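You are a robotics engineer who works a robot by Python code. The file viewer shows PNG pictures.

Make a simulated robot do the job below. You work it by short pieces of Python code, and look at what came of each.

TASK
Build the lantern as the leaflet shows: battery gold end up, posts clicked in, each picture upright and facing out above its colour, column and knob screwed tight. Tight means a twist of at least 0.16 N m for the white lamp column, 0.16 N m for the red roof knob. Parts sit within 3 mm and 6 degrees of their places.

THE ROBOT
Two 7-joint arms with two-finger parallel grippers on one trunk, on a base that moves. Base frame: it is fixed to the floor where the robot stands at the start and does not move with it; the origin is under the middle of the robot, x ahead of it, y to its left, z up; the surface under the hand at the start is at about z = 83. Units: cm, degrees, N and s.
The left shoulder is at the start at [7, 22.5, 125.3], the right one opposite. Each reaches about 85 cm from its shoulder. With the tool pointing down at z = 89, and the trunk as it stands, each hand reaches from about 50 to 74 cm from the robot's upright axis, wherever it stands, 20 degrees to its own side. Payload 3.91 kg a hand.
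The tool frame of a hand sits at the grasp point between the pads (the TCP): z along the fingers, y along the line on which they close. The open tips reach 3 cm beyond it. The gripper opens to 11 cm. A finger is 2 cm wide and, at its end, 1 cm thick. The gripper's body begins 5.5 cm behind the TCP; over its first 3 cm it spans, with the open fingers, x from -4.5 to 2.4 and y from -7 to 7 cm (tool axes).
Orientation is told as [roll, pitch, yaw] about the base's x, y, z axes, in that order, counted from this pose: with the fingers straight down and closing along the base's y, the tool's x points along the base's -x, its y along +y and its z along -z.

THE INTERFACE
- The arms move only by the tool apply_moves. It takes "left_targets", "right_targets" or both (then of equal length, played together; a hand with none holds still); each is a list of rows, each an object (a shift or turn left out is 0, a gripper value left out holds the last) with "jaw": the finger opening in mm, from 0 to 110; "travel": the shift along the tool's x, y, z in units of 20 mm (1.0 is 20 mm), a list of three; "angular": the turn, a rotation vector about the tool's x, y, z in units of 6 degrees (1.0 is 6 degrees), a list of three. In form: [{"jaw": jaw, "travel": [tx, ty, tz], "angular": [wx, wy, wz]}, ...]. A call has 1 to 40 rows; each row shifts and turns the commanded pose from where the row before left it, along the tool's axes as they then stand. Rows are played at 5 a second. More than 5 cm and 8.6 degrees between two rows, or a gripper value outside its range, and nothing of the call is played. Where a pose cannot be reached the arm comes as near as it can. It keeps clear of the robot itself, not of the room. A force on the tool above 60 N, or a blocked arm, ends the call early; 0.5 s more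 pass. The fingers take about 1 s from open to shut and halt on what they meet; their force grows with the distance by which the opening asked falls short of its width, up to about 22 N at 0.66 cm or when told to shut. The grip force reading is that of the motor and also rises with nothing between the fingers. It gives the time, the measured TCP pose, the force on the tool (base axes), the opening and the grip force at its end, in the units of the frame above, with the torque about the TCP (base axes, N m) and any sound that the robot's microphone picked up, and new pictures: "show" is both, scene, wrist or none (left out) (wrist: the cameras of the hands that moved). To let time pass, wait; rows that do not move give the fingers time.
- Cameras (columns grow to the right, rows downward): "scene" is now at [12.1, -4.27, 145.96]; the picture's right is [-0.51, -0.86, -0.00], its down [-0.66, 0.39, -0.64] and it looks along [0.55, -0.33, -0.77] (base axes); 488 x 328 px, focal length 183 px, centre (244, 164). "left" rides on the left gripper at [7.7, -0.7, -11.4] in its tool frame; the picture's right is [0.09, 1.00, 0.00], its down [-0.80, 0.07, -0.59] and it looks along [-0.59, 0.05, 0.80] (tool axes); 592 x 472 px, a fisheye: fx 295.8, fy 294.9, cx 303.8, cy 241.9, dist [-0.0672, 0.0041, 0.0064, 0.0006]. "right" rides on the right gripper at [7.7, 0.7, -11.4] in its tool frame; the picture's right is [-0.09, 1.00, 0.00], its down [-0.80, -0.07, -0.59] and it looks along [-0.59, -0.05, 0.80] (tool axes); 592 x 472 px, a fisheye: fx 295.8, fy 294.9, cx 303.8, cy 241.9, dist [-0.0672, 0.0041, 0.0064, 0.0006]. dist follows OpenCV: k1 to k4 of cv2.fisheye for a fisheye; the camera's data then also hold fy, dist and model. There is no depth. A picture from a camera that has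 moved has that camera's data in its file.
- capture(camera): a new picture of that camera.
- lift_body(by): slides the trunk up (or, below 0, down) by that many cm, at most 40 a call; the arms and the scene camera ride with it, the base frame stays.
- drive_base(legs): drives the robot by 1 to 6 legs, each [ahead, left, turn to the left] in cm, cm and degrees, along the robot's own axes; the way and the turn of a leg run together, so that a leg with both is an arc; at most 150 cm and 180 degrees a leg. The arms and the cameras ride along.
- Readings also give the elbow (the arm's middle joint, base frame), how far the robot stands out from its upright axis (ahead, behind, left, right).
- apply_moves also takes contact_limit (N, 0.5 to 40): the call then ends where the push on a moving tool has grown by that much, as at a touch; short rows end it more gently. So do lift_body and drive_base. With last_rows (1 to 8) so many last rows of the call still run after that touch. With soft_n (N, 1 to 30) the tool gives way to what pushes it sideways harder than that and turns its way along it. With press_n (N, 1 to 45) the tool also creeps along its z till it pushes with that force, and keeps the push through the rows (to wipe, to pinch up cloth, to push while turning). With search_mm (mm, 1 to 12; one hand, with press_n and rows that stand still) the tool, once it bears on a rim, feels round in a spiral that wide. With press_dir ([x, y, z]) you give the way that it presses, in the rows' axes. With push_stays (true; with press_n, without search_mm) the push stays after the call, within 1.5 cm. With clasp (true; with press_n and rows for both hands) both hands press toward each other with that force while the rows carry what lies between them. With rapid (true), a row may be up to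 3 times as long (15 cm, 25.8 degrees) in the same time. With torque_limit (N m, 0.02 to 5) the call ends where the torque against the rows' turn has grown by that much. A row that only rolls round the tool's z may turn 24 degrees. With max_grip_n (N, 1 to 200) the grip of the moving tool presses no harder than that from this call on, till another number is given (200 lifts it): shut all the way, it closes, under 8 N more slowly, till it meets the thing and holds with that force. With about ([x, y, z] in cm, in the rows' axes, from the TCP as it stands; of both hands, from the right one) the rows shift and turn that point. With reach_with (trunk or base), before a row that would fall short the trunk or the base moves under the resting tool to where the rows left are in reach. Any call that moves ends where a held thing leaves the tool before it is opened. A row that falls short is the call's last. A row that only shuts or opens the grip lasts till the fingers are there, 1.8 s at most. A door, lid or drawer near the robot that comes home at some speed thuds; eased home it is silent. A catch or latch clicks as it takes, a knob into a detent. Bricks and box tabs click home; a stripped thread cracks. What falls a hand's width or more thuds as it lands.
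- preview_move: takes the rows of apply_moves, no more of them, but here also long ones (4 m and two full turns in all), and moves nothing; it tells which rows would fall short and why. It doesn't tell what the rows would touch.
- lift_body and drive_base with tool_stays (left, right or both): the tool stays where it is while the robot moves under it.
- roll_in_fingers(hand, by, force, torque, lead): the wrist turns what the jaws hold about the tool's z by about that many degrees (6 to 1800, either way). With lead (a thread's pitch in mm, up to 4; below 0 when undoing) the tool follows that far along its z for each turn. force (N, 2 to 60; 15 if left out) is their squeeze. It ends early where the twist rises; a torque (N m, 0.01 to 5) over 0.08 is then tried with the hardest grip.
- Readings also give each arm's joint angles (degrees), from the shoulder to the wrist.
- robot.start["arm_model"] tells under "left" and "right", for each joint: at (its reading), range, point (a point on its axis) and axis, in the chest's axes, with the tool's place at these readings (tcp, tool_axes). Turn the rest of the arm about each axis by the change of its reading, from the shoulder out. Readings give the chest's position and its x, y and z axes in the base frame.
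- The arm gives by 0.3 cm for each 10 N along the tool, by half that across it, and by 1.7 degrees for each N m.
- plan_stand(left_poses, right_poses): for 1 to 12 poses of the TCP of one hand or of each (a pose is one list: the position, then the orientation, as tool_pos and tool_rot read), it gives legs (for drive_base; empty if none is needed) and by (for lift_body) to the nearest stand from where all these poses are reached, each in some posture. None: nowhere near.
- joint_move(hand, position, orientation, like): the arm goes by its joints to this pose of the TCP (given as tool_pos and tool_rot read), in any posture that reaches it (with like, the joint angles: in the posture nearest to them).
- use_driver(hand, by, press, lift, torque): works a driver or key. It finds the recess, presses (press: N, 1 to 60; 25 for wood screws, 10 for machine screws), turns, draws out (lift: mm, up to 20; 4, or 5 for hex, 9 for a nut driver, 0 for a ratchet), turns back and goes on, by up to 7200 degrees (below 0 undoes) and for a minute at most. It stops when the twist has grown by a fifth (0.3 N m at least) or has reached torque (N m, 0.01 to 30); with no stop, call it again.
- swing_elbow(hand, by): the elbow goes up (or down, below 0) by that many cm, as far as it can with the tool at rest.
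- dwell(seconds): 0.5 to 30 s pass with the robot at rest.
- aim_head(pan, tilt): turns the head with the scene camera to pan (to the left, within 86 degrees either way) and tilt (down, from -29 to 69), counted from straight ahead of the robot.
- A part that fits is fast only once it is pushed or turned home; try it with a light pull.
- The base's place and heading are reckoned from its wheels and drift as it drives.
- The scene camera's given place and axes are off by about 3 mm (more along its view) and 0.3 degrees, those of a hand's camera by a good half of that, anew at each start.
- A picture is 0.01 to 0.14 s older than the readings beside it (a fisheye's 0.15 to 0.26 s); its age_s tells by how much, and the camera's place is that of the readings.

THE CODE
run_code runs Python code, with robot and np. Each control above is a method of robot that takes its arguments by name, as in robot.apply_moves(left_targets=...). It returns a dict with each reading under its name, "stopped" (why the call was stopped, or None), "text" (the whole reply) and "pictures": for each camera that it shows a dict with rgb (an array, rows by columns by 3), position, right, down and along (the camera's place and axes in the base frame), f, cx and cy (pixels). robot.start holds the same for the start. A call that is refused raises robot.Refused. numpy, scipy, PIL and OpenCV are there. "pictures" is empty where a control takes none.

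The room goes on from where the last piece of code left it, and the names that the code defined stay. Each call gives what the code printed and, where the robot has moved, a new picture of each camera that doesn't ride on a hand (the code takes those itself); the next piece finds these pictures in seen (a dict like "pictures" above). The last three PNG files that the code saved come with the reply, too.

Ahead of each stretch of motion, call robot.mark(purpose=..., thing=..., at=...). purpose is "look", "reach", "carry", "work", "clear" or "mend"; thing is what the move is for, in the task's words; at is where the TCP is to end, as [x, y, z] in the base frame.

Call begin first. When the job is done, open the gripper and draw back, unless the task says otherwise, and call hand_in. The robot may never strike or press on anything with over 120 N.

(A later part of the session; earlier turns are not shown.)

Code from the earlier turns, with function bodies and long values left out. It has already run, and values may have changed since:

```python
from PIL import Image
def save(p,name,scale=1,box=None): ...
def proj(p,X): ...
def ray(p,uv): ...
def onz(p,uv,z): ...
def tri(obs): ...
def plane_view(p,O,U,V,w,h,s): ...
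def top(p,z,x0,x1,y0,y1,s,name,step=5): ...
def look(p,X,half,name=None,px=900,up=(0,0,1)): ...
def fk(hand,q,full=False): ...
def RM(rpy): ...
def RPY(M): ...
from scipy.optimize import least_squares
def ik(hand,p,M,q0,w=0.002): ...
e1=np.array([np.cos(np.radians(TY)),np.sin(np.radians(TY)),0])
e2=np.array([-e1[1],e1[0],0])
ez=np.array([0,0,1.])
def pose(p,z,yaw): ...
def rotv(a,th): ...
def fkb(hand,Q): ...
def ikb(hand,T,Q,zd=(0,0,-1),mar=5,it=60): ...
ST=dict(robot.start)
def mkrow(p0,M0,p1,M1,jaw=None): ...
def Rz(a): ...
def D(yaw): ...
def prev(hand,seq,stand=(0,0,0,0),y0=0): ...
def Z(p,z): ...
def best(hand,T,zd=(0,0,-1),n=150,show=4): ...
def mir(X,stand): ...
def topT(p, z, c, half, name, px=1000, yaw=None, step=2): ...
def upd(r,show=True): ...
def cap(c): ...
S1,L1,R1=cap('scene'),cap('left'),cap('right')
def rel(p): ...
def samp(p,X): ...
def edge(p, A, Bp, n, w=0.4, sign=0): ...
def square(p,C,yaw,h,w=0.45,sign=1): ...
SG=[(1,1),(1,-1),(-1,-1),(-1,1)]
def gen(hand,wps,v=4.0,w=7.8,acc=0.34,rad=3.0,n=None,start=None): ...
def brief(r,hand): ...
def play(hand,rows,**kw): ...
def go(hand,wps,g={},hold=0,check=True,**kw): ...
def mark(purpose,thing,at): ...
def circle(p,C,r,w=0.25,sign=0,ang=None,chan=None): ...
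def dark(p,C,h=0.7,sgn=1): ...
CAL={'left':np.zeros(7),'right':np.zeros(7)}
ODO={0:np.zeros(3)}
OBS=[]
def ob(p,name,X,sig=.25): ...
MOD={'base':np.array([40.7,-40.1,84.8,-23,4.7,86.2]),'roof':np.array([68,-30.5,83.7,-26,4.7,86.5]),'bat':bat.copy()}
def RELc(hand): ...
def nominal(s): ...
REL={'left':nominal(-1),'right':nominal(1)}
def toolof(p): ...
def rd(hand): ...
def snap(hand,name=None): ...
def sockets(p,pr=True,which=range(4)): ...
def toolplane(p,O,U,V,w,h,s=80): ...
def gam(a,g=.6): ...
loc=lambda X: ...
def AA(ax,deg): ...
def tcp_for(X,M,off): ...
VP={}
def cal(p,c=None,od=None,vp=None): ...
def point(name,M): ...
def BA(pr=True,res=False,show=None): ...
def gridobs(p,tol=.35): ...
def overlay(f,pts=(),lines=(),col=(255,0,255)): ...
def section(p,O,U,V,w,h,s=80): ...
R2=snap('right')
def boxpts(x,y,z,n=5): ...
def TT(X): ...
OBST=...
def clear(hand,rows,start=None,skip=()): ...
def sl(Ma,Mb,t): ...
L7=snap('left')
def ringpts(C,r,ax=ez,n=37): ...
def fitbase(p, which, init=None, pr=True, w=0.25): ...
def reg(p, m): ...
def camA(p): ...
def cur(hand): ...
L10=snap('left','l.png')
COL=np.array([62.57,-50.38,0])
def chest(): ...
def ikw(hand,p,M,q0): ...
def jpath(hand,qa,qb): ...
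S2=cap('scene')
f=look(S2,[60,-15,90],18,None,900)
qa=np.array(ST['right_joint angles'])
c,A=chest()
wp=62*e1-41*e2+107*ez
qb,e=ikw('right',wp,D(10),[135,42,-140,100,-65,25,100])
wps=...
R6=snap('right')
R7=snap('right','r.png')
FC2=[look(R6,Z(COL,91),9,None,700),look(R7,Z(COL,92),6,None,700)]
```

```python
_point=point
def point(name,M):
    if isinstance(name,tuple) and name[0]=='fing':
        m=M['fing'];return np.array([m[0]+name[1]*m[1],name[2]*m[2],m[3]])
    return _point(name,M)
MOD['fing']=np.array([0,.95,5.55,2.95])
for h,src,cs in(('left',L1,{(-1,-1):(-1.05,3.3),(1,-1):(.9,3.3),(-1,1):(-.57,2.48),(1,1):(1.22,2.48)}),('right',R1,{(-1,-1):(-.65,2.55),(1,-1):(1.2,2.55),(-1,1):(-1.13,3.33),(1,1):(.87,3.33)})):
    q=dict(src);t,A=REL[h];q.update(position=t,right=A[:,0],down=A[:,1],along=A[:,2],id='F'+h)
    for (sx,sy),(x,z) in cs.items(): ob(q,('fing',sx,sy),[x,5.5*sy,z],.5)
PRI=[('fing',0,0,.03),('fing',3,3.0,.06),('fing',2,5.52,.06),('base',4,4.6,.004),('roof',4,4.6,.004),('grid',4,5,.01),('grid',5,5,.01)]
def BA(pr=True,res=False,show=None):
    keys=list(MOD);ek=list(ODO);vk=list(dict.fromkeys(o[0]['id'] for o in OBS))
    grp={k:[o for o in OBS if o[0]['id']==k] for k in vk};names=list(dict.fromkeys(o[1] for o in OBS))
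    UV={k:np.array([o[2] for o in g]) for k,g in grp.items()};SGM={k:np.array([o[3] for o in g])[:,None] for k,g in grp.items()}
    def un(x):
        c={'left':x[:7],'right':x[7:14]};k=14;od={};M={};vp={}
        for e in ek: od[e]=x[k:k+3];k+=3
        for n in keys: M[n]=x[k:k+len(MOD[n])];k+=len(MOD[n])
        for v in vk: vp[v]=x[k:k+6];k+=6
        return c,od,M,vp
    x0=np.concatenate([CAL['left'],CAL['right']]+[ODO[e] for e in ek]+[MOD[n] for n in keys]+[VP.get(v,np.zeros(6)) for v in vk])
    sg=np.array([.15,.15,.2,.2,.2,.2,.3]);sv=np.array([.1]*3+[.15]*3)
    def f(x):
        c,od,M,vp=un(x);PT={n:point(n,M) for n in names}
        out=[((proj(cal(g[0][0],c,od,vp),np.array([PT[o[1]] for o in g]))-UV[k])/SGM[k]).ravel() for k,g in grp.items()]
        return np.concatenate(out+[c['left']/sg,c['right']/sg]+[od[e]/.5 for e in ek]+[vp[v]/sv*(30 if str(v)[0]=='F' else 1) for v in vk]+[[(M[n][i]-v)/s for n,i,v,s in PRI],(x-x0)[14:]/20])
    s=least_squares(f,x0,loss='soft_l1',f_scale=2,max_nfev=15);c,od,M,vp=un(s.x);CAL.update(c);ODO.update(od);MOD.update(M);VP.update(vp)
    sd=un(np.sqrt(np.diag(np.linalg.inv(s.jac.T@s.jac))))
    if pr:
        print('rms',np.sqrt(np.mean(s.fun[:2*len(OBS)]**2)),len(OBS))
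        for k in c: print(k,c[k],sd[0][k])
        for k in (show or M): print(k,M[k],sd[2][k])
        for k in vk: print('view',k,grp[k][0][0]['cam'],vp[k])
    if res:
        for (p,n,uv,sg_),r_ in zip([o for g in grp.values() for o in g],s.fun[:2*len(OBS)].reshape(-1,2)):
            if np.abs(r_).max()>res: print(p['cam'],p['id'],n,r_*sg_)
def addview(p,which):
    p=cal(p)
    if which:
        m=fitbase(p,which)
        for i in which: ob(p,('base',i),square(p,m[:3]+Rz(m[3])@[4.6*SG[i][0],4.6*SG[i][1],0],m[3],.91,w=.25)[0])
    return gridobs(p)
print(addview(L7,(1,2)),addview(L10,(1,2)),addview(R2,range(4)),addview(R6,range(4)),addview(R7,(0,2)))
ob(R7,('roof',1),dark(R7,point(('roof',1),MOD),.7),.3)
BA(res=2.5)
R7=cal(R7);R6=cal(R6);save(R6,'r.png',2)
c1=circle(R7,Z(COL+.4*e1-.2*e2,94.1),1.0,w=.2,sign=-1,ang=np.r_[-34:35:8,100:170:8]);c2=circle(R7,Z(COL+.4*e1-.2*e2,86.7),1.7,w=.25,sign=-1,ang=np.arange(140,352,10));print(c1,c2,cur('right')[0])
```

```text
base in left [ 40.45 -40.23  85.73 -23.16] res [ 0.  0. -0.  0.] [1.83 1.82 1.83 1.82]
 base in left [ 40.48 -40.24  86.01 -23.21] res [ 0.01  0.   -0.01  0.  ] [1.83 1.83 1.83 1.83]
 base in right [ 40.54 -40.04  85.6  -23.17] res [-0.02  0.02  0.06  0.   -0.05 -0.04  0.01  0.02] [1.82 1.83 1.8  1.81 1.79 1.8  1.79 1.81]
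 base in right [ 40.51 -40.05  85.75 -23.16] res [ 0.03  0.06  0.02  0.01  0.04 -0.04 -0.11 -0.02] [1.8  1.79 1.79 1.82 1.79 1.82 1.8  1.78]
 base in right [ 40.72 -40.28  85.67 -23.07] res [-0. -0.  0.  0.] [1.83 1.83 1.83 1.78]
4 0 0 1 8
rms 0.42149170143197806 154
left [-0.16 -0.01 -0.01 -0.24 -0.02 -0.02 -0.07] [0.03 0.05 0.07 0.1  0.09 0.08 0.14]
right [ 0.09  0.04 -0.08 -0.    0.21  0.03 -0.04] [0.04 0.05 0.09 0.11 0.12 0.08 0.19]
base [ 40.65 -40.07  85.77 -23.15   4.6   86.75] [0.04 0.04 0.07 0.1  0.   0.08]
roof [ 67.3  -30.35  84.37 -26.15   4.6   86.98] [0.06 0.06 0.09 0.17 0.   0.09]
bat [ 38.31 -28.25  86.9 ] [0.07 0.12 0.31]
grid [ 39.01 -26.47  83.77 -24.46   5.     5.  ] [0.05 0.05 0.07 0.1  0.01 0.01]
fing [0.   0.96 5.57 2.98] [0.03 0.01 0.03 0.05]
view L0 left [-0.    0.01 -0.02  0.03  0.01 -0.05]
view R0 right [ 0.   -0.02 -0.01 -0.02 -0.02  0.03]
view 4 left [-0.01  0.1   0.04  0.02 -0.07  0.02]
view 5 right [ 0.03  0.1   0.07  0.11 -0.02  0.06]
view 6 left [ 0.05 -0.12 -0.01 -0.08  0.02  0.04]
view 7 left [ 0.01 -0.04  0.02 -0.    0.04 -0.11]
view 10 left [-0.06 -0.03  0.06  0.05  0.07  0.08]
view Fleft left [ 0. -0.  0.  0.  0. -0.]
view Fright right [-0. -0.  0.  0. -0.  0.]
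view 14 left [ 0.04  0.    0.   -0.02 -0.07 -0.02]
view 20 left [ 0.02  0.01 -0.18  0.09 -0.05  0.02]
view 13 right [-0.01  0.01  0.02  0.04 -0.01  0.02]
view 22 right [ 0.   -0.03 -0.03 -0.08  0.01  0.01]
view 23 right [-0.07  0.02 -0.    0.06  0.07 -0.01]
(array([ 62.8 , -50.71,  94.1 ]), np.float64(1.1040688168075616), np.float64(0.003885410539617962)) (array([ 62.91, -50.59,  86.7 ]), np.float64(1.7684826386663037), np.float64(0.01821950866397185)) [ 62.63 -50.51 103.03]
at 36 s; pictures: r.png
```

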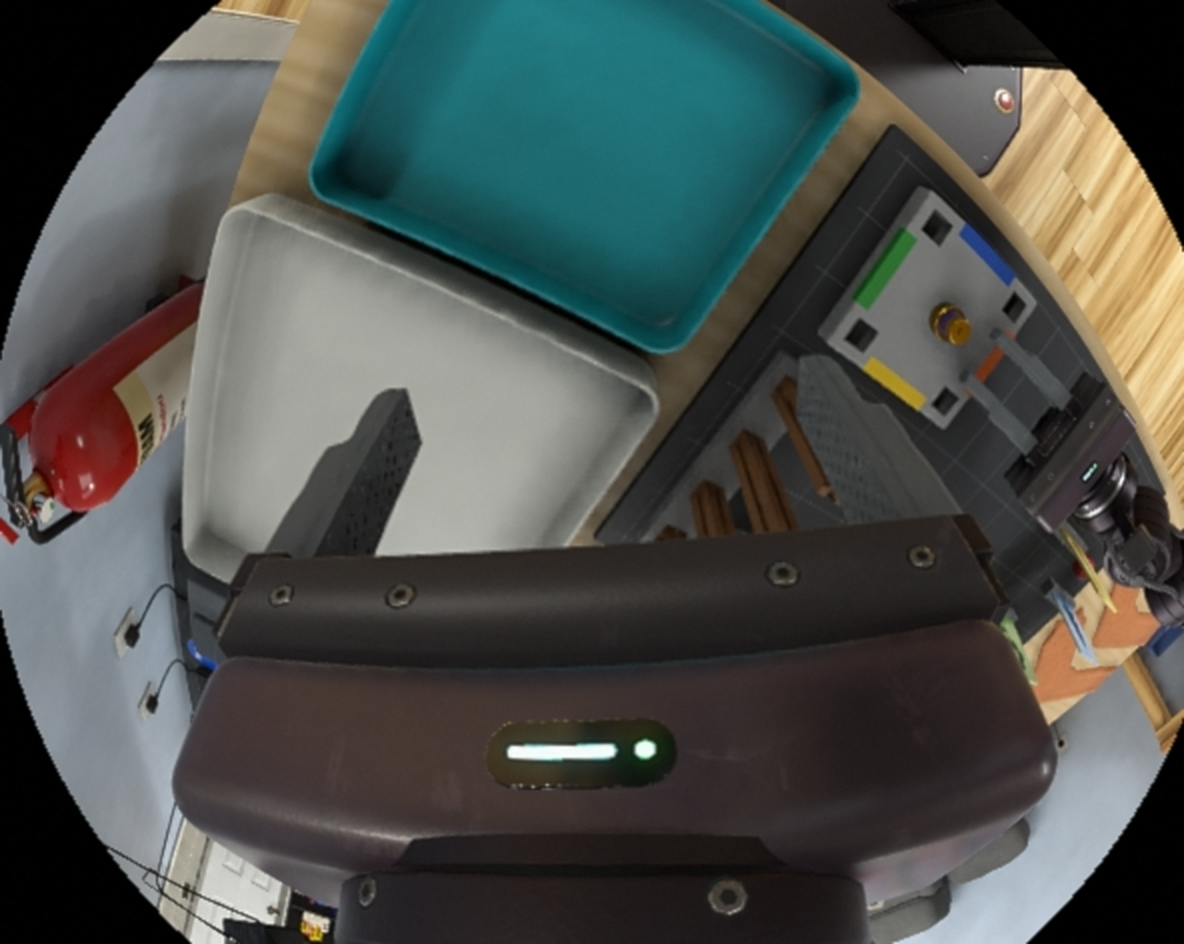

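```python
ZM=83.77;B=Z(MOD['base'],0);ZB=MOD['base'][2];by=MOD['base'][3];b1,b2=Rz(by)[:,0],Rz(by)[:,1]
X=onz(R7,FC2[1](368,553)[1],ZM);print(X+1.77*e2)
COL=np.array([62.87,-50.62,0])
r=go('right',[(Z(COL,99),D(66)),(Z(COL,94.4),D(66),None,1.0)],g=dict(v=1.6),hold=1)
R8=snap('right','r.png');p,M=toolof(R8)
def intool(p,X):
    a,M=toolof(p);return M.T@(np.array(X)-a)
for z in (93.8,94.0):
    c1=circle(R8,Z(COL,z),1.1,w=.2,sign=-1,ang=np.r_[-34:25:8,110:170:8]);print(c1,intool(R8,c1[0]))
    c1=circle(R7,Z(COL,z),1.1,w=.2,sign=-1,ang=np.r_[-34:35:8,100:170:8]);print(c1)
for z in (86.6,86.8):
    c2=circle(R8,Z(COL,z),1.77,w=.2,sign=-1,ang=np.arange(150,342,10));print(c2,intool(R8,c2[0]))
```

```text
[ 62.75 -50.49  83.77]
t 38.3 right pos [62.91, -50.63, 94.51] rot [-0.2, 0.0, 66.0] F [-0.7, -0.5, 0.7]  M [0.02, 0.04, -0.01] gap 4.39 0.1 q [97.6, 1.1, -128.7, 42.6, -67.2, 32.6, 45.7]
   >> right joints allow a turn about the tool's z of: [140.0, -230.0]
 cam-tool right [ 62.82 -50.5   94.28] [-0.15  0.07 66.03] reading [ 62.91 -50.63  94.51] [-0.2  0.  66. ]
(array([ 62.74, -50.49,  93.8 ]), np.float64(1.0767791839599397), np.float64(0.005213897415072366)) [0.03 0.08 0.48]
(array([ 62.86, -50.61,  93.8 ]), np.float64(1.1202406894442332), np.float64(0.003930229401880526))
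(array([ 62.68, -50.6 ,  94.  ]), np.float64(1.0588654036191532), np.float64(0.005164537951736619)) [0.16 0.09 0.28]
(array([ 62.82, -50.68,  94.  ]), np.float64(1.109457963587658), np.float64(0.0039054073962972373))
(array([ 62.81, -50.42,  86.6 ]), np.float64(1.765848581209399), np.float64(0.03159757369604637)) [-0.07  0.06  7.68]
(array([ 62.77, -50.49,  86.8 ]), np.float64(1.7474721325334386), np.float64(0.031334280484907245)) [0.01 0.07 7.48]
at 38 s; pictures: scene, r.png
```

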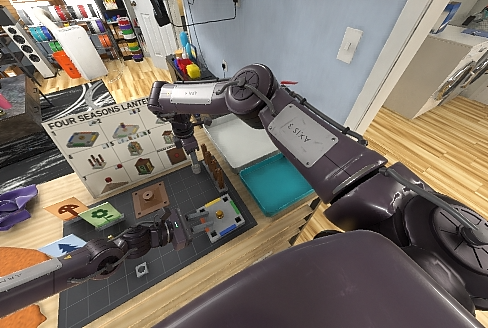

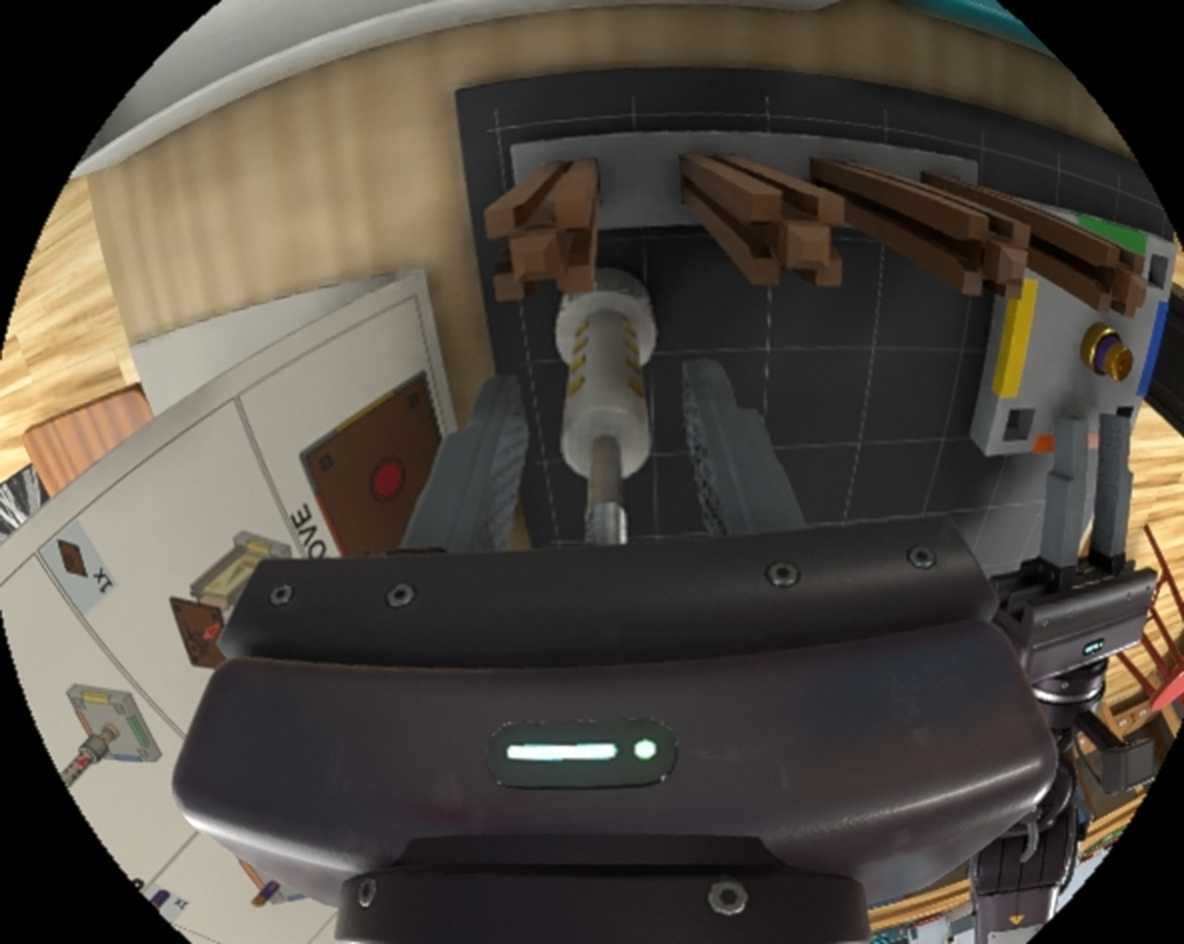

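```python
r=play('right',[{'jaw':0}],max_grip_n=18)
p,M=cur('right')
wps=[(p+4*ez+.5*e2,D(70),None,2),(p+7*ez+1.5*e2-8*e1,D(100)),(Z(B,101.2),D(152)),(Z(B,99.8),D(156),None,1.5)]
rows=gen('right',wps,v=3.5);print(len(rows),clear('right',rows,skip=('column',)))
mark('carry','white lamp column',Z(B,97.2))
r=go('right',wps,g=dict(v=3.5))
del OBST['column']
pl,Ml=cur('left')
mark('work','lantern base',pl-.7*ez)
r=play('left',[{}]*6,press_n=12,press_dir=[float(v) for v in Ml.T@-ez],push_stays=True)
R9=snap('right','r.png');L12=snap('left','l.png')
```

```text
t 39.4 right pos [62.96, -50.6, 94.53] rot [0.0, 0.2, 66.2] F [0.3, 0.4, 0.9] [0.07, -0.23, 0.3] M [0.06, 0.03, 0.04] gap 2.09 16.2 q [97.4, 0.5, -129.2, 41.6, -67.4, 33.4, 45.2]
   >> right joints allow a turn about the tool's z of: [140.0, -230.0]
16 {'posts': 4.7}
t 43.6 right pos [40.43, -39.98, 99.63] rot [-0.3, 0.0, 156.0] F [-0.4, -0.2, -0.9]  M [0.0, 0.05, 0.03] gap 2.08 15.9 q [123.1, 27.4, -125.1, 120.6, -59.4, 15.9, -1.4]
   >> right joints allow a turn about the tool's z of: [180.0, -180.0]
t 45.0 left pos [43.29, -34.69, 87.94] rot [-0.2, 66.4, 66.3] F [0.7, 0.1, 13.2] [-0.01, 0.39, 8.98] M [-0.26, 0.21, -0.02] gap 2.83 0.9 q [75.4, 38.3, -124.7, 101.6, 7.9, 17.3, -121.2]
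   >> left joints allow a turn about the tool's z of: [60.0, -340.0]
 cam-tool right [ 40.56 -39.94  99.71] [ -0.32  -0.16 156.06] reading [ 40.39 -39.96  99.64] [ -0.3   0.  156. ]
 cam-tool left [ 43.18 -34.68  88.04] [-0.12 66.31 66.45] reading [ 43.29 -34.69  87.94] [-0.2 66.4 66.3]
at 45 s; pictures: scene, r.png, l.png
```

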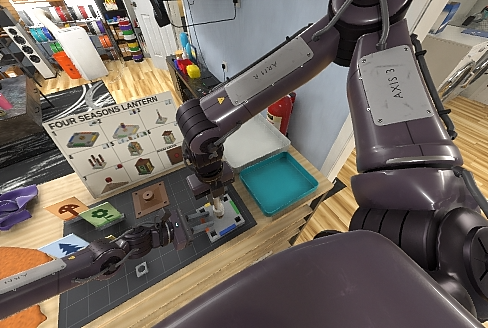

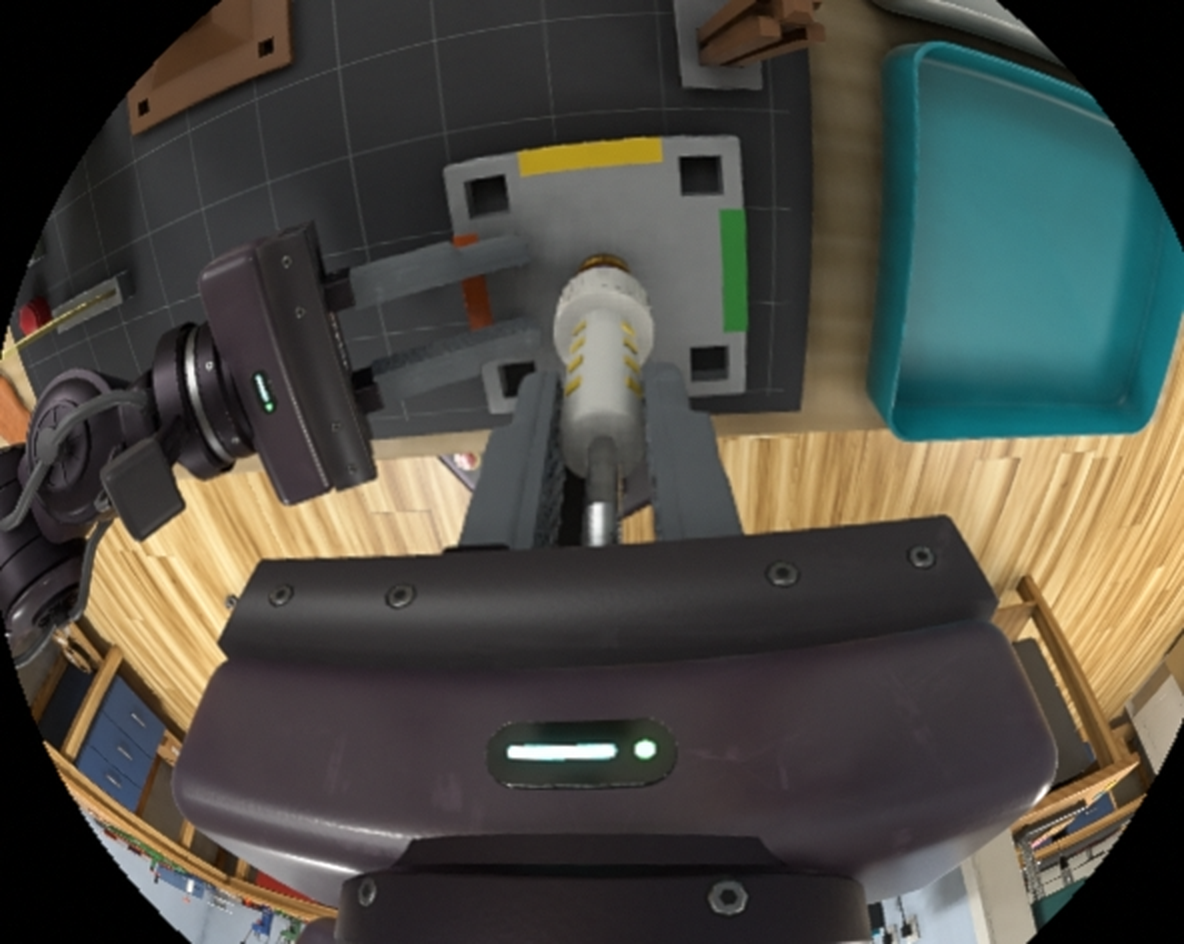

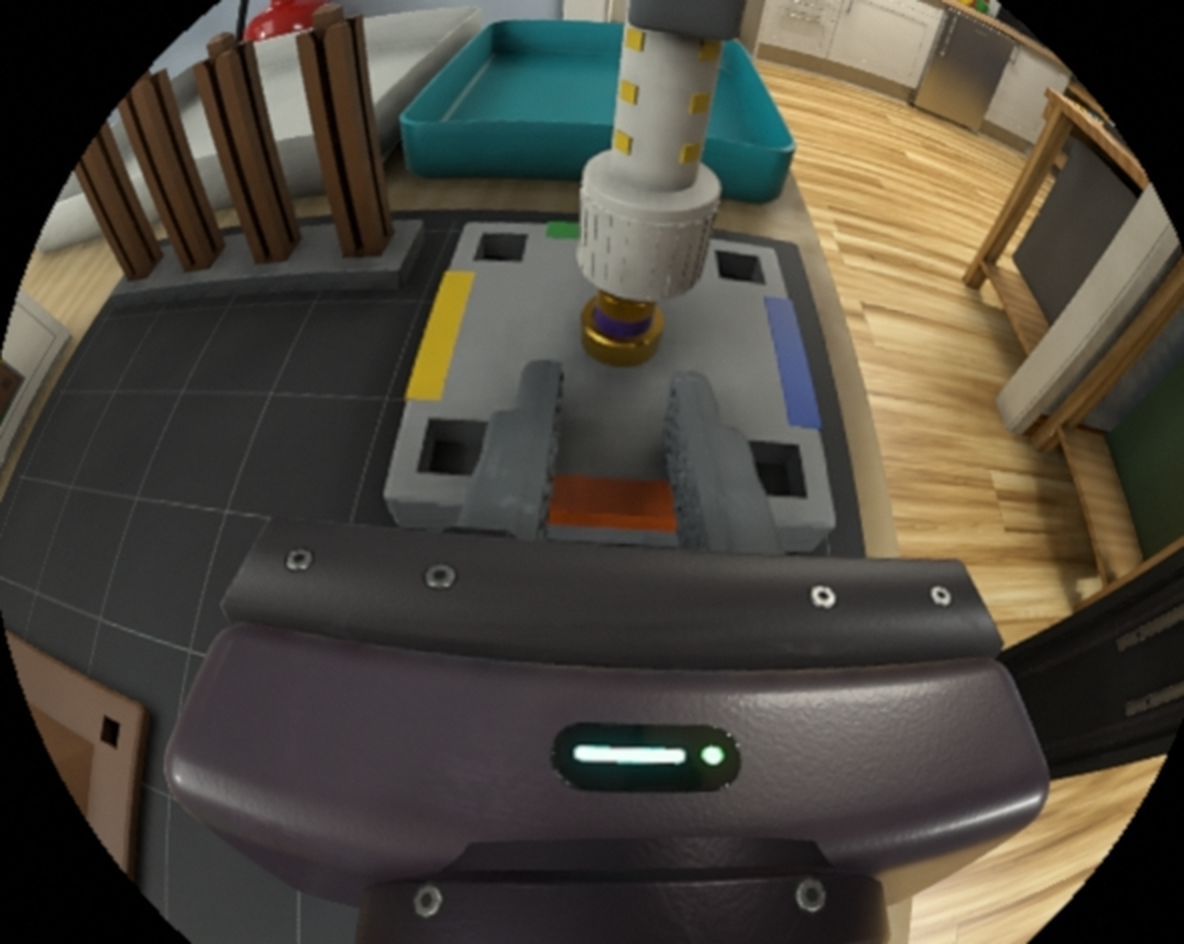

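```python
mL=fitbase(L12,(1,2));qL=reg(L12,mL);mR=fitbase(R9,(0,1,2));qR=reg(R9,mR)
def cyl(q,c,z0,z1,r,w=.5):
    # lateral offset of an upright cylinder near c, by its two outline edges
    c=np.array([c[0],c[1],0.]);d=c-Z(q['position'],0);Dn=np.linalg.norm(d);d/=Dn;n=np.cross(ez,d)
    re=r/np.sqrt(1-(r/Dn)**2);out=[]
    for s in (1,-1):
        nn=s*n*np.sqrt(1-(r/Dn)**2)-d*r/Dn
        out.append(edge(q,c+r*nn+z0*ez,c+r*nn+z1*ez,nn,w,-1)[0])
    return n*(out[0]-out[1])/2,round(r+(out[0]+out[1])/2,3)
for q,L_ in((qL,[(3.6,4.6,1.77),(5,6,1.77),(7,8,1.1),(9,10,1.1)]),(qR,[(3.6,4.6,1.77),(5,6,1.77)])):
    for z0,z1,r_ in L_: print(z0,cyl(q,(0,0),z0,z1,r_))
print(circle(qR,[0,0,6.25],1.77,w=.25,sign=-1,ang=np.r_[60:130:8,230:300:8]))
a=section(qL,np.array([4,0,12.]),np.array([-1.,0,0]),-ez,8,14,60);b=section(qR,np.array([0,-4,12.]),np.array([0,1.,0]),-ez,8,14,60)
Image.fromarray(np.hstack([a.im,b.im])).save('l.png')
p,M=toolof(R9);print('TCP in plate',Rz(-mR[3])@(p-mR[:3]),Rz(-mR[3])@(p+M@[-.05,0,10.6]-mR[:3]))
```

```text
base in left [ 40.65 -40.12  85.87 -23.2 ] res [ 0.  0. -0.  0.] [1.83 1.81 1.83 1.8 ]
 base in right [ 40.78 -39.95  85.81 -23.38] res [ 0.01  0.08  0.07 -0.08 -0.08 -0.  ] [1.72 1.84 1.8  1.81 1.84 1.83]
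3.6 (array([-0.15,  0.01, -0.  ]), np.float64(1.635))
5 (array([-0.23,  0.02, -0.  ]), np.float64(1.756))
7 (array([-0.05,  0.  , -0.  ]), np.float64(0.903))
9 (array([-0.27,  0.02, -0.  ]), np.float64(1.122))
3.6 (array([ 0.  ,  0.01, -0.  ]), np.float64(1.669))
5 (array([-0.  , -0.02,  0.  ]), np.float64(1.707))
(array([-0.19, -0.04,  6.25]), np.float64(1.7594452464377102), np.float64(0.013475486618322513))
TCP in plate [-0.21 -0.08 13.9 ] [-0.29 -0.02  3.3 ]
at 45 s; pictures: l.png
```

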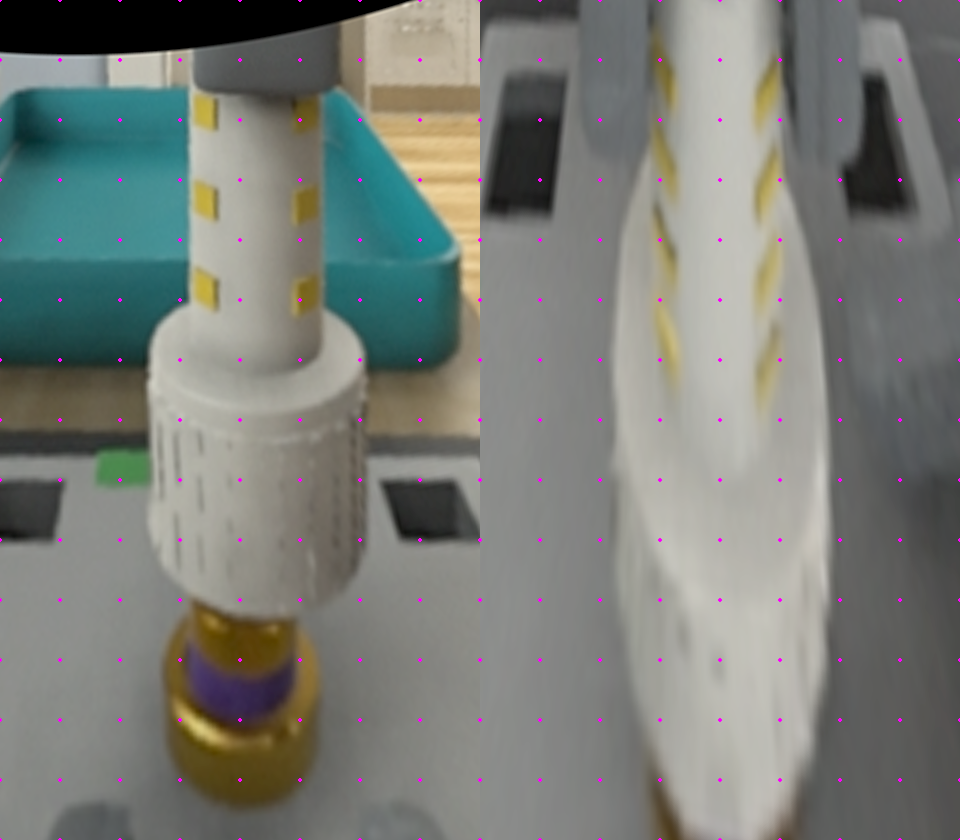

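```python
p,M=cur('right');d=.26*b1-.01*b2
mark('carry','white lamp column',p+d-2.6*ez)
r=go('right',[(p+d-.6*ez,M),(p+d-3.2*ez,M)],g=dict(v=.3,rad=.1,acc=.5),contact_limit=3,check=False)
def colview(name='l.png'):
    Lx=snap('left');m=fitbase(Lx,(1,2));q=reg(Lx,m)
    a=section(q,np.array([4,0,11.]),np.array([-1.,0,0]),-ez,8,14,60);Image.fromarray(a.im).save(name);return q
q=colview()
```

```text
t 48.0 right pos [40.55, -40.08, 96.79] rot [-0.3, 0.0, 156.0] F [-0.2, 1.5, -2.6]  M [0.03, -0.01, 0.01] gap 2.08 15.6 q [118.9, 26.2, -126.9, 118.7, -57.6, 12.1, -2.5]
   >> right joints allow a turn about the tool's z of: [180.0, -180.0]
   >> stopped in row 12 (right hand): the force on the tool changed by as much as was asked; the commanded pose now lies on the row's line, as far along as the tool got
 cam-tool left [ 43.19 -34.66  88.04] [-0.12 66.29 66.46] reading [ 43.3  -34.67  87.94] [-0.2 66.4 66.3]
 base in left [ 40.64 -40.12  85.87 -23.2 ] res [ 0.  0. -0.  0.] [1.83 1.81 1.83 1.8 ]
at 48 s; pictures: scene, l.png
```

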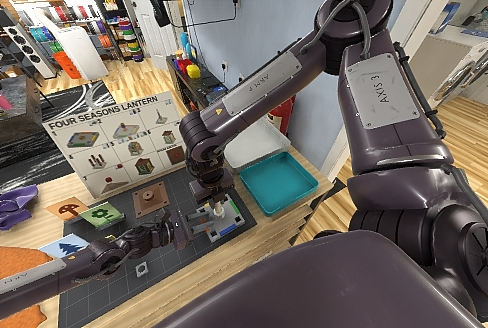

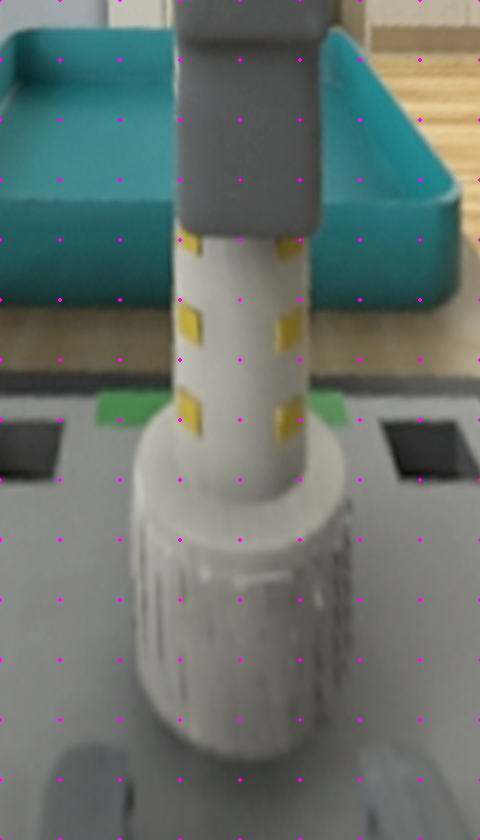

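```python
def cupz(q):
    # height of the cup's lower rim over the plate, from its near edge
    o=edge(q,np.array([-.3,1.77,.2]),np.array([.3,1.77,.2]),ez,.7,1)[0];return .2+o
print('cup',cupz(q))
p,M=cur('right')
mark('work','white lamp column',p-.4*ez)
r=play('right',[{'angular':[0,0,a]} for a in (1.5,3,4,4,4,4,3.5,2.5,1)],press_n=3,torque_limit=.15)
q=colview();print('cup',cupz(q))
```

```text
cup 0.42559653078586446
t 50.3 right pos [40.6, -40.0, 96.76] rot [0.0, -0.2, -8.8] F [-0.8, 2.5, 1.3]  M [0.01, 0.0, 0.01] gap 2.08 16.3 q [100.5, 33.5, -106.0, 116.2, -76.9, 3.2, 156.7]
   >> right joints allow a turn about the tool's z of: [10.0, -340.0]
 cam-tool left [ 43.19 -34.65  88.04] [-0.13 66.27 66.45] reading [ 43.3  -34.66  87.94] [-0.2 66.3 66.4]
 base in left [ 40.65 -40.13  85.88 -23.23] res [ 0.  0. -0. -0.] [1.83 1.8  1.83 1.8 ]
cup 0.35604205420373586
at 50 s; pictures: scene, l.png
```

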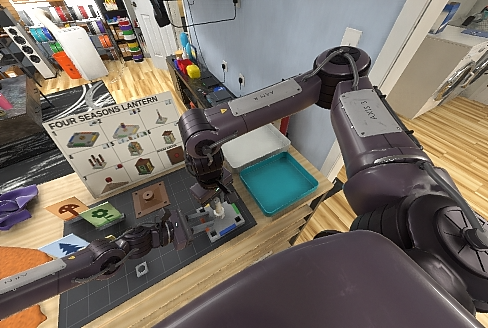

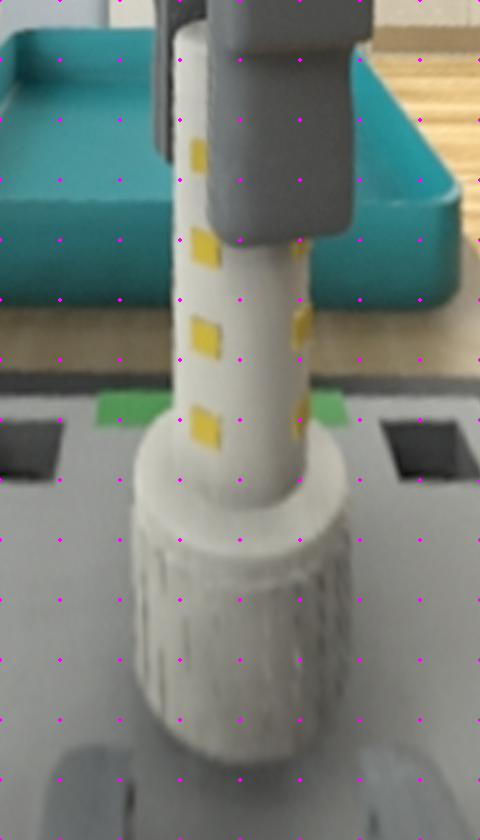

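```python
r=upd(robot.roll_in_fingers(hand='right',by=900,force=15,torque=.24,lead=2.5),False);brief(r,'right');brief(r,'left')
q=colview();print('cup',cupz(q))
```

```text
t 91.4 right pos [40.73, -40.16, 96.47] rot [-0.1, -0.5, 154.9] F [0.3, -0.3, -0.8] [-0.31, 0.73, 0.41] M [-0.02, -0.02, 0.0] gap 3.39 0.1 q [93.8, 34.3, -99.4, 114.5, -82.1, 0.2, -8.9]
   >> fingers rolled: 545.0
   >> strokes: 7
   >> stopped: the twist at the wrist rose to the torque asked for
t 91.4 left pos [43.31, -34.69, 87.94] rot [-0.2, 66.3, 66.4] F [-0.5, 0.2, 12.2] [0.0, -0.19, 11.9] M [-0.24, 0.15, -0.01] gap 2.83 0.0 q [75.1, 38.1, -124.7, 101.2, 8.0, 17.3, -121.3]
   >> fingers rolled: 545.0
   >> strokes: 7
   >> stopped: the twist at the wrist rose to the torque asked for
 cam-tool left [ 43.2  -34.69  88.04] [-0.11 66.28 66.49] reading [ 43.31 -34.69  87.94] [-0.2 66.3 66.4]
 base in left [ 40.64 -40.14  85.86 -23.22] res [ 0.  0. -0. -0.] [1.84 1.81 1.84 1.8 ]
cup 0.062433971698642066
at 91 s; pictures: scene, l.png
```

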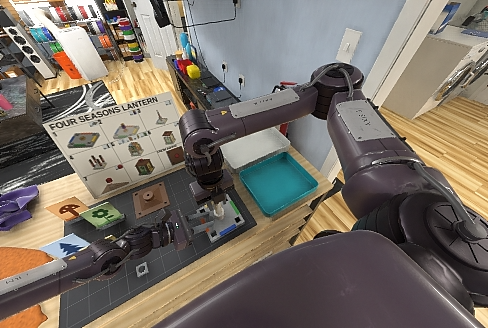

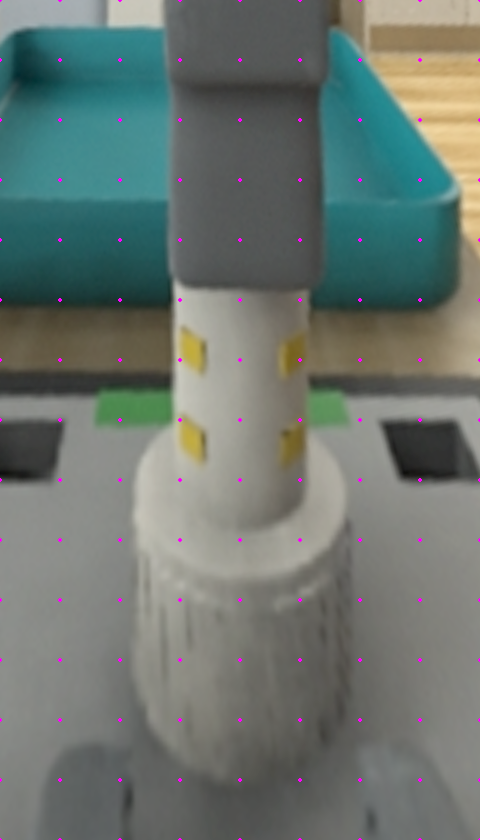

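```python
PC=np.array([54.8,-52.6,0])
ims=[]
FT=[]
for p_ in (R7,R8):
    f=section(cal(p_),Z(PC,95.2)+9*e1-2.5*e2,-e1,e2,18,5,70);FT.append(f);ims.append(gam(f.im,.8))
Image.fromarray(np.vstack(ims)).save('r.png')
f=section(cal(L12),Z(PC,98)+9*e1,-e1,-ez,18,15,60);FT.append(f);Image.fromarray(f.im).save('l.png')
```

```text
at 91 s; pictures: r.png, l.png
```

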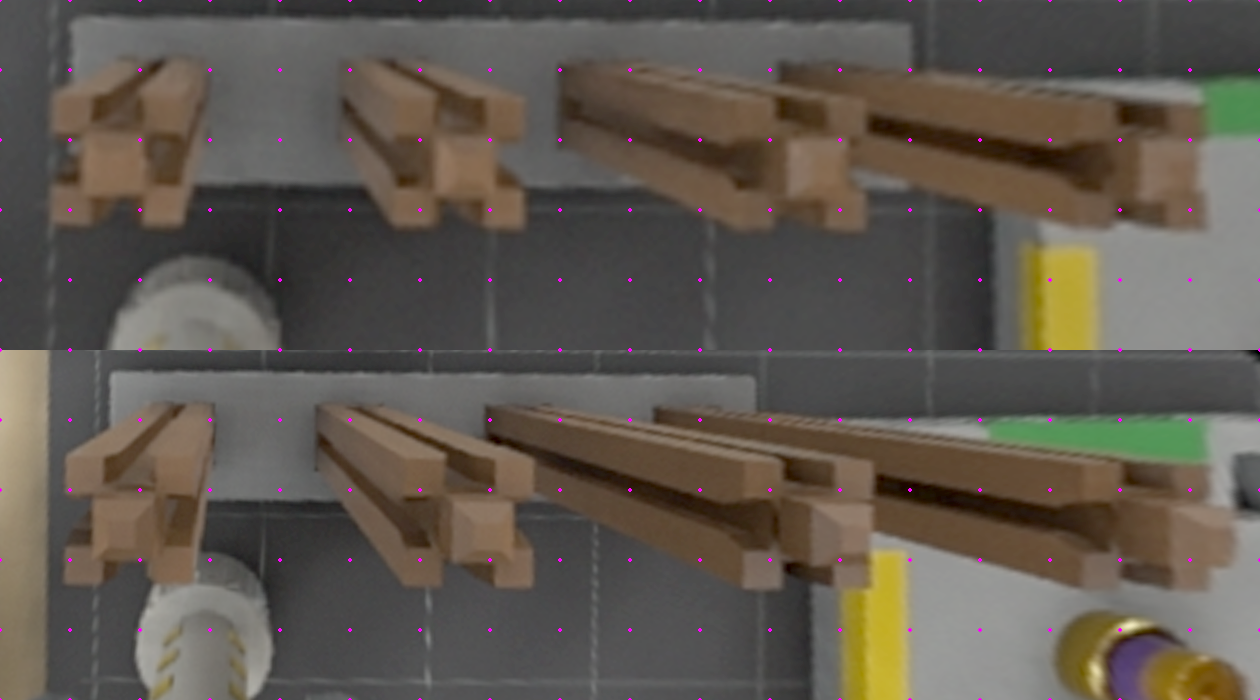

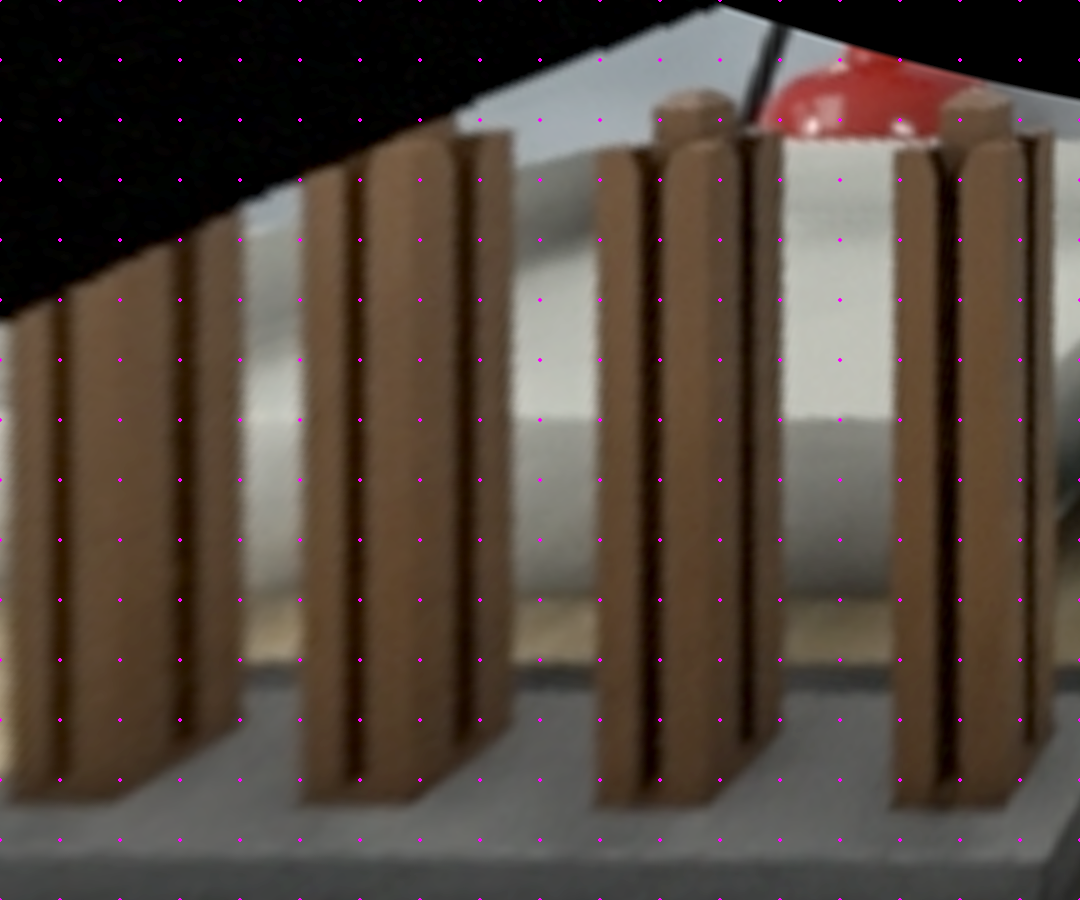

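```python
POST=[]
for a,b,c in [((1143,166),(1147,176),(972,141)),((800,164),(807,174),(689,141)),((457,163),(467,171),(407,141)),((119,161),(130,168),(125,141))]:
    X,e=tri([FT[0](*a),FT[1](*b),FT[2](*c)]);POST.append(X);print(X,TT(X),e)
d=POST[3]-POST[0];PY=np.degrees(np.arctan2(d[1],d[0]));print(PY)
p,M=cur('right')
wps=[(p+8*ez,D(140),34,2.5),(Z(p,105.5)+3*e1-1.5*e2,D(120),34),(Z(POST[0],103),D(PY+95),34),(Z(POST[0],100.6),D(PY+90),34,1.5)]
rows=gen('right',wps,v=3.5,rad=1.5);print(len(rows),clear('right',rows),robot.preview_move(right_targets=rows)['text'])
```

```text
[ 48.29 -49.84  95.56] [ 64.39 -25.89  95.56] [array([-0.2,  0.5]), array([ 1.6, -0.8]), array([-0.7,  0.9])]
[ 52.65 -51.83  95.59] [ 69.18 -25.93  95.59] [array([0.1, 0.5]), array([ 1. , -1.3]), array([-0.7,  0.5])]
[ 56.99 -53.79  95.61] [ 73.94 -25.96  95.61] [array([0.8, 0.3]), array([-0.6, -1.3]), array([-0.5,  0.2])]
[ 61.27 -55.72  95.6 ] [ 78.63 -25.98  95.6 ] [array([1.4, 0.3]), array([-2.6, -0.4]), array([ 0.1, -0. ])]
-24.335281407532754
16 {} every row is in reach
at 91 s; pictures: scene
```

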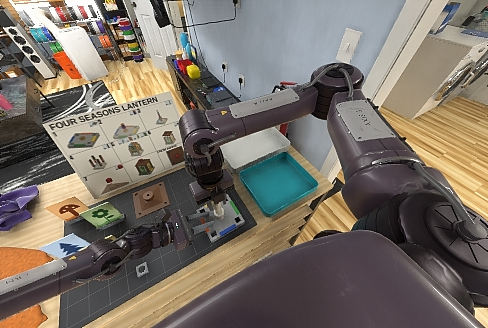

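```python
GZ=96.0
wps=[(p+3.2*ez+.4*e1,D(149),None,2),(p+4.8*ez+5*e1,D(135)),(Z(POST[0],100.6),D(PY+90))]
mark('reach','post',Z(POST[0],GZ))
r=go('right',wps,g=dict(v=3,rad=1.5),hold=1)
def brown(p):
    q=dict(p);a=p['rgb'].astype(float);g=255*np.clip((a[...,0]-a[...,2])/(a.sum(-1)+15)*3+.1,0,1);q['rgb']=np.repeat(g[...,None],3,2);return q
def postlook(k,name='r.png'):
    Rx=snap('right');p,M=toolof(Rx)
    O=p+M@[0,0,(p[2]-95.58)]
    f=section(Rx,O+2.5*M[:,0]-4*M[:,1],M[:,1],-M[:,0],8,5,120);Image.fromarray(gam(f.im,.8)).save(name);return Rx,f
R10,f=postlook(0)
```

```text
t 94.8 right pos [48.26, -49.91, 100.5] rot [0.1, 0.1, 65.9] F [0.7, -0.8, 0.1]  M [-0.01, -0.01, 0.0] gap 3.39 0.0 q [111.1, 32.5, -116.6, 95.8, -73.4, 15.9, 61.8]
   >> right joints allow a turn about the tool's z of: [110.0, -240.0]
 cam-tool right [ 48.19 -49.72 100.53] [ 0.1   0.07 65.78] reading [ 48.26 -49.91 100.5 ] [ 0.1  0.1 65.9]
at 95 s; pictures: scene, r.png
```

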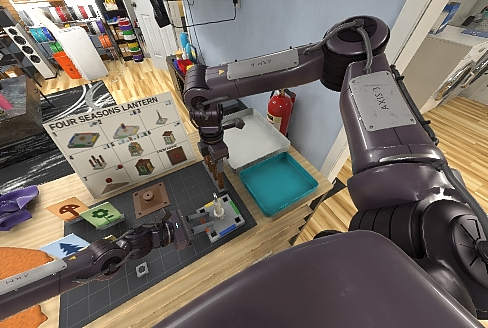

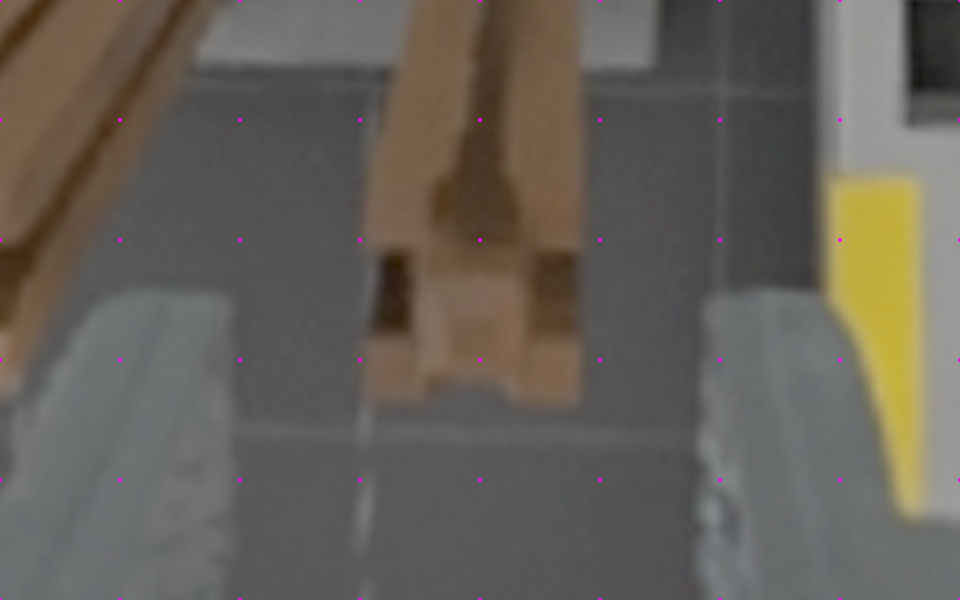

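```python
def postgrab(dx,dy):
    p,M=cur('right');t=Z(p+M@[dx,dy,0],GZ)
    r=go('right',[(t,D(PY+90))],g=dict(v=.9),contact_limit=6)
    if r['stopped']: return r
    r=play('right',[{'jaw':0},{}],max_grip_n=200)
    return r
r=postgrab(.02,-.06)
if not r['stopped'] and 1.5<r['right_finger_gap']<1.9:
    p,M=cur('right');PG=p.copy()
    mark('carry','post',Z(point(('base',3),MOD),96.6))
    r=go('right',[(p+1.5*ez,M,None,.6),(p+3.6*ez,M)],g=dict(v=1.2),hold=1)
    R11=snap('right','r.png');L13=snap('left')
    p,M=cur('right')
    f=section(L13,Z(p,98)+4*e1,-e1,-ez,8,15,65);Image.fromarray(f.im).save('l.png')
```

```text
t 97.4 right pos [48.43, -49.87, 96.08] rot [0.0, 0.1, 66.1] F [-0.1, -0.5, 0.0]  M [0.03, 0.0, 0.02] gap 3.39 0.0 q [106.6, 31.4, -119.2, 94.4, -68.6, 12.3, 61.8]
   >> right joints allow a turn about the tool's z of: [110.0, -240.0]
t 98.6 right pos [48.44, -49.88, 96.11] rot [-0.1, -0.1, 65.8] F [-0.2, -0.4, -0.2] [0.15, -0.09, -0.43] M [0.03, -0.03, -0.01] gap 1.78 22.0 q [106.5, 31.7, -119.1, 94.5, -68.5, 12.2, 62.0]
   >> right joints allow a turn about the tool's z of: [110.0, -240.0]
t 100.5 right pos [48.26, -49.84, 99.63] rot [-0.1, -0.2, 65.8] F [0.3, 0.4, -0.2]  M [-0.03, 0.02, -0.01] gap 1.78 21.2 q [110.0, 32.5, -116.9, 95.7, -72.3, 15.0, 62.0]
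   >> right joints allow a turn about the tool's z of: [110.0, -240.0]
 cam-tool right [ 48.4  -49.94  99.68] [-0.16 -0.3  65.59] reading [ 48.26 -49.84  99.63] [-0.1 -0.2 65.8]
 cam-tool left [ 43.19 -34.7   88.04] [-0.11 66.27 66.5 ] reading [ 43.3  -34.7   87.94] [-0.2 66.3 66.4]
at 101 s; pictures: scene, r.png, l.png
```

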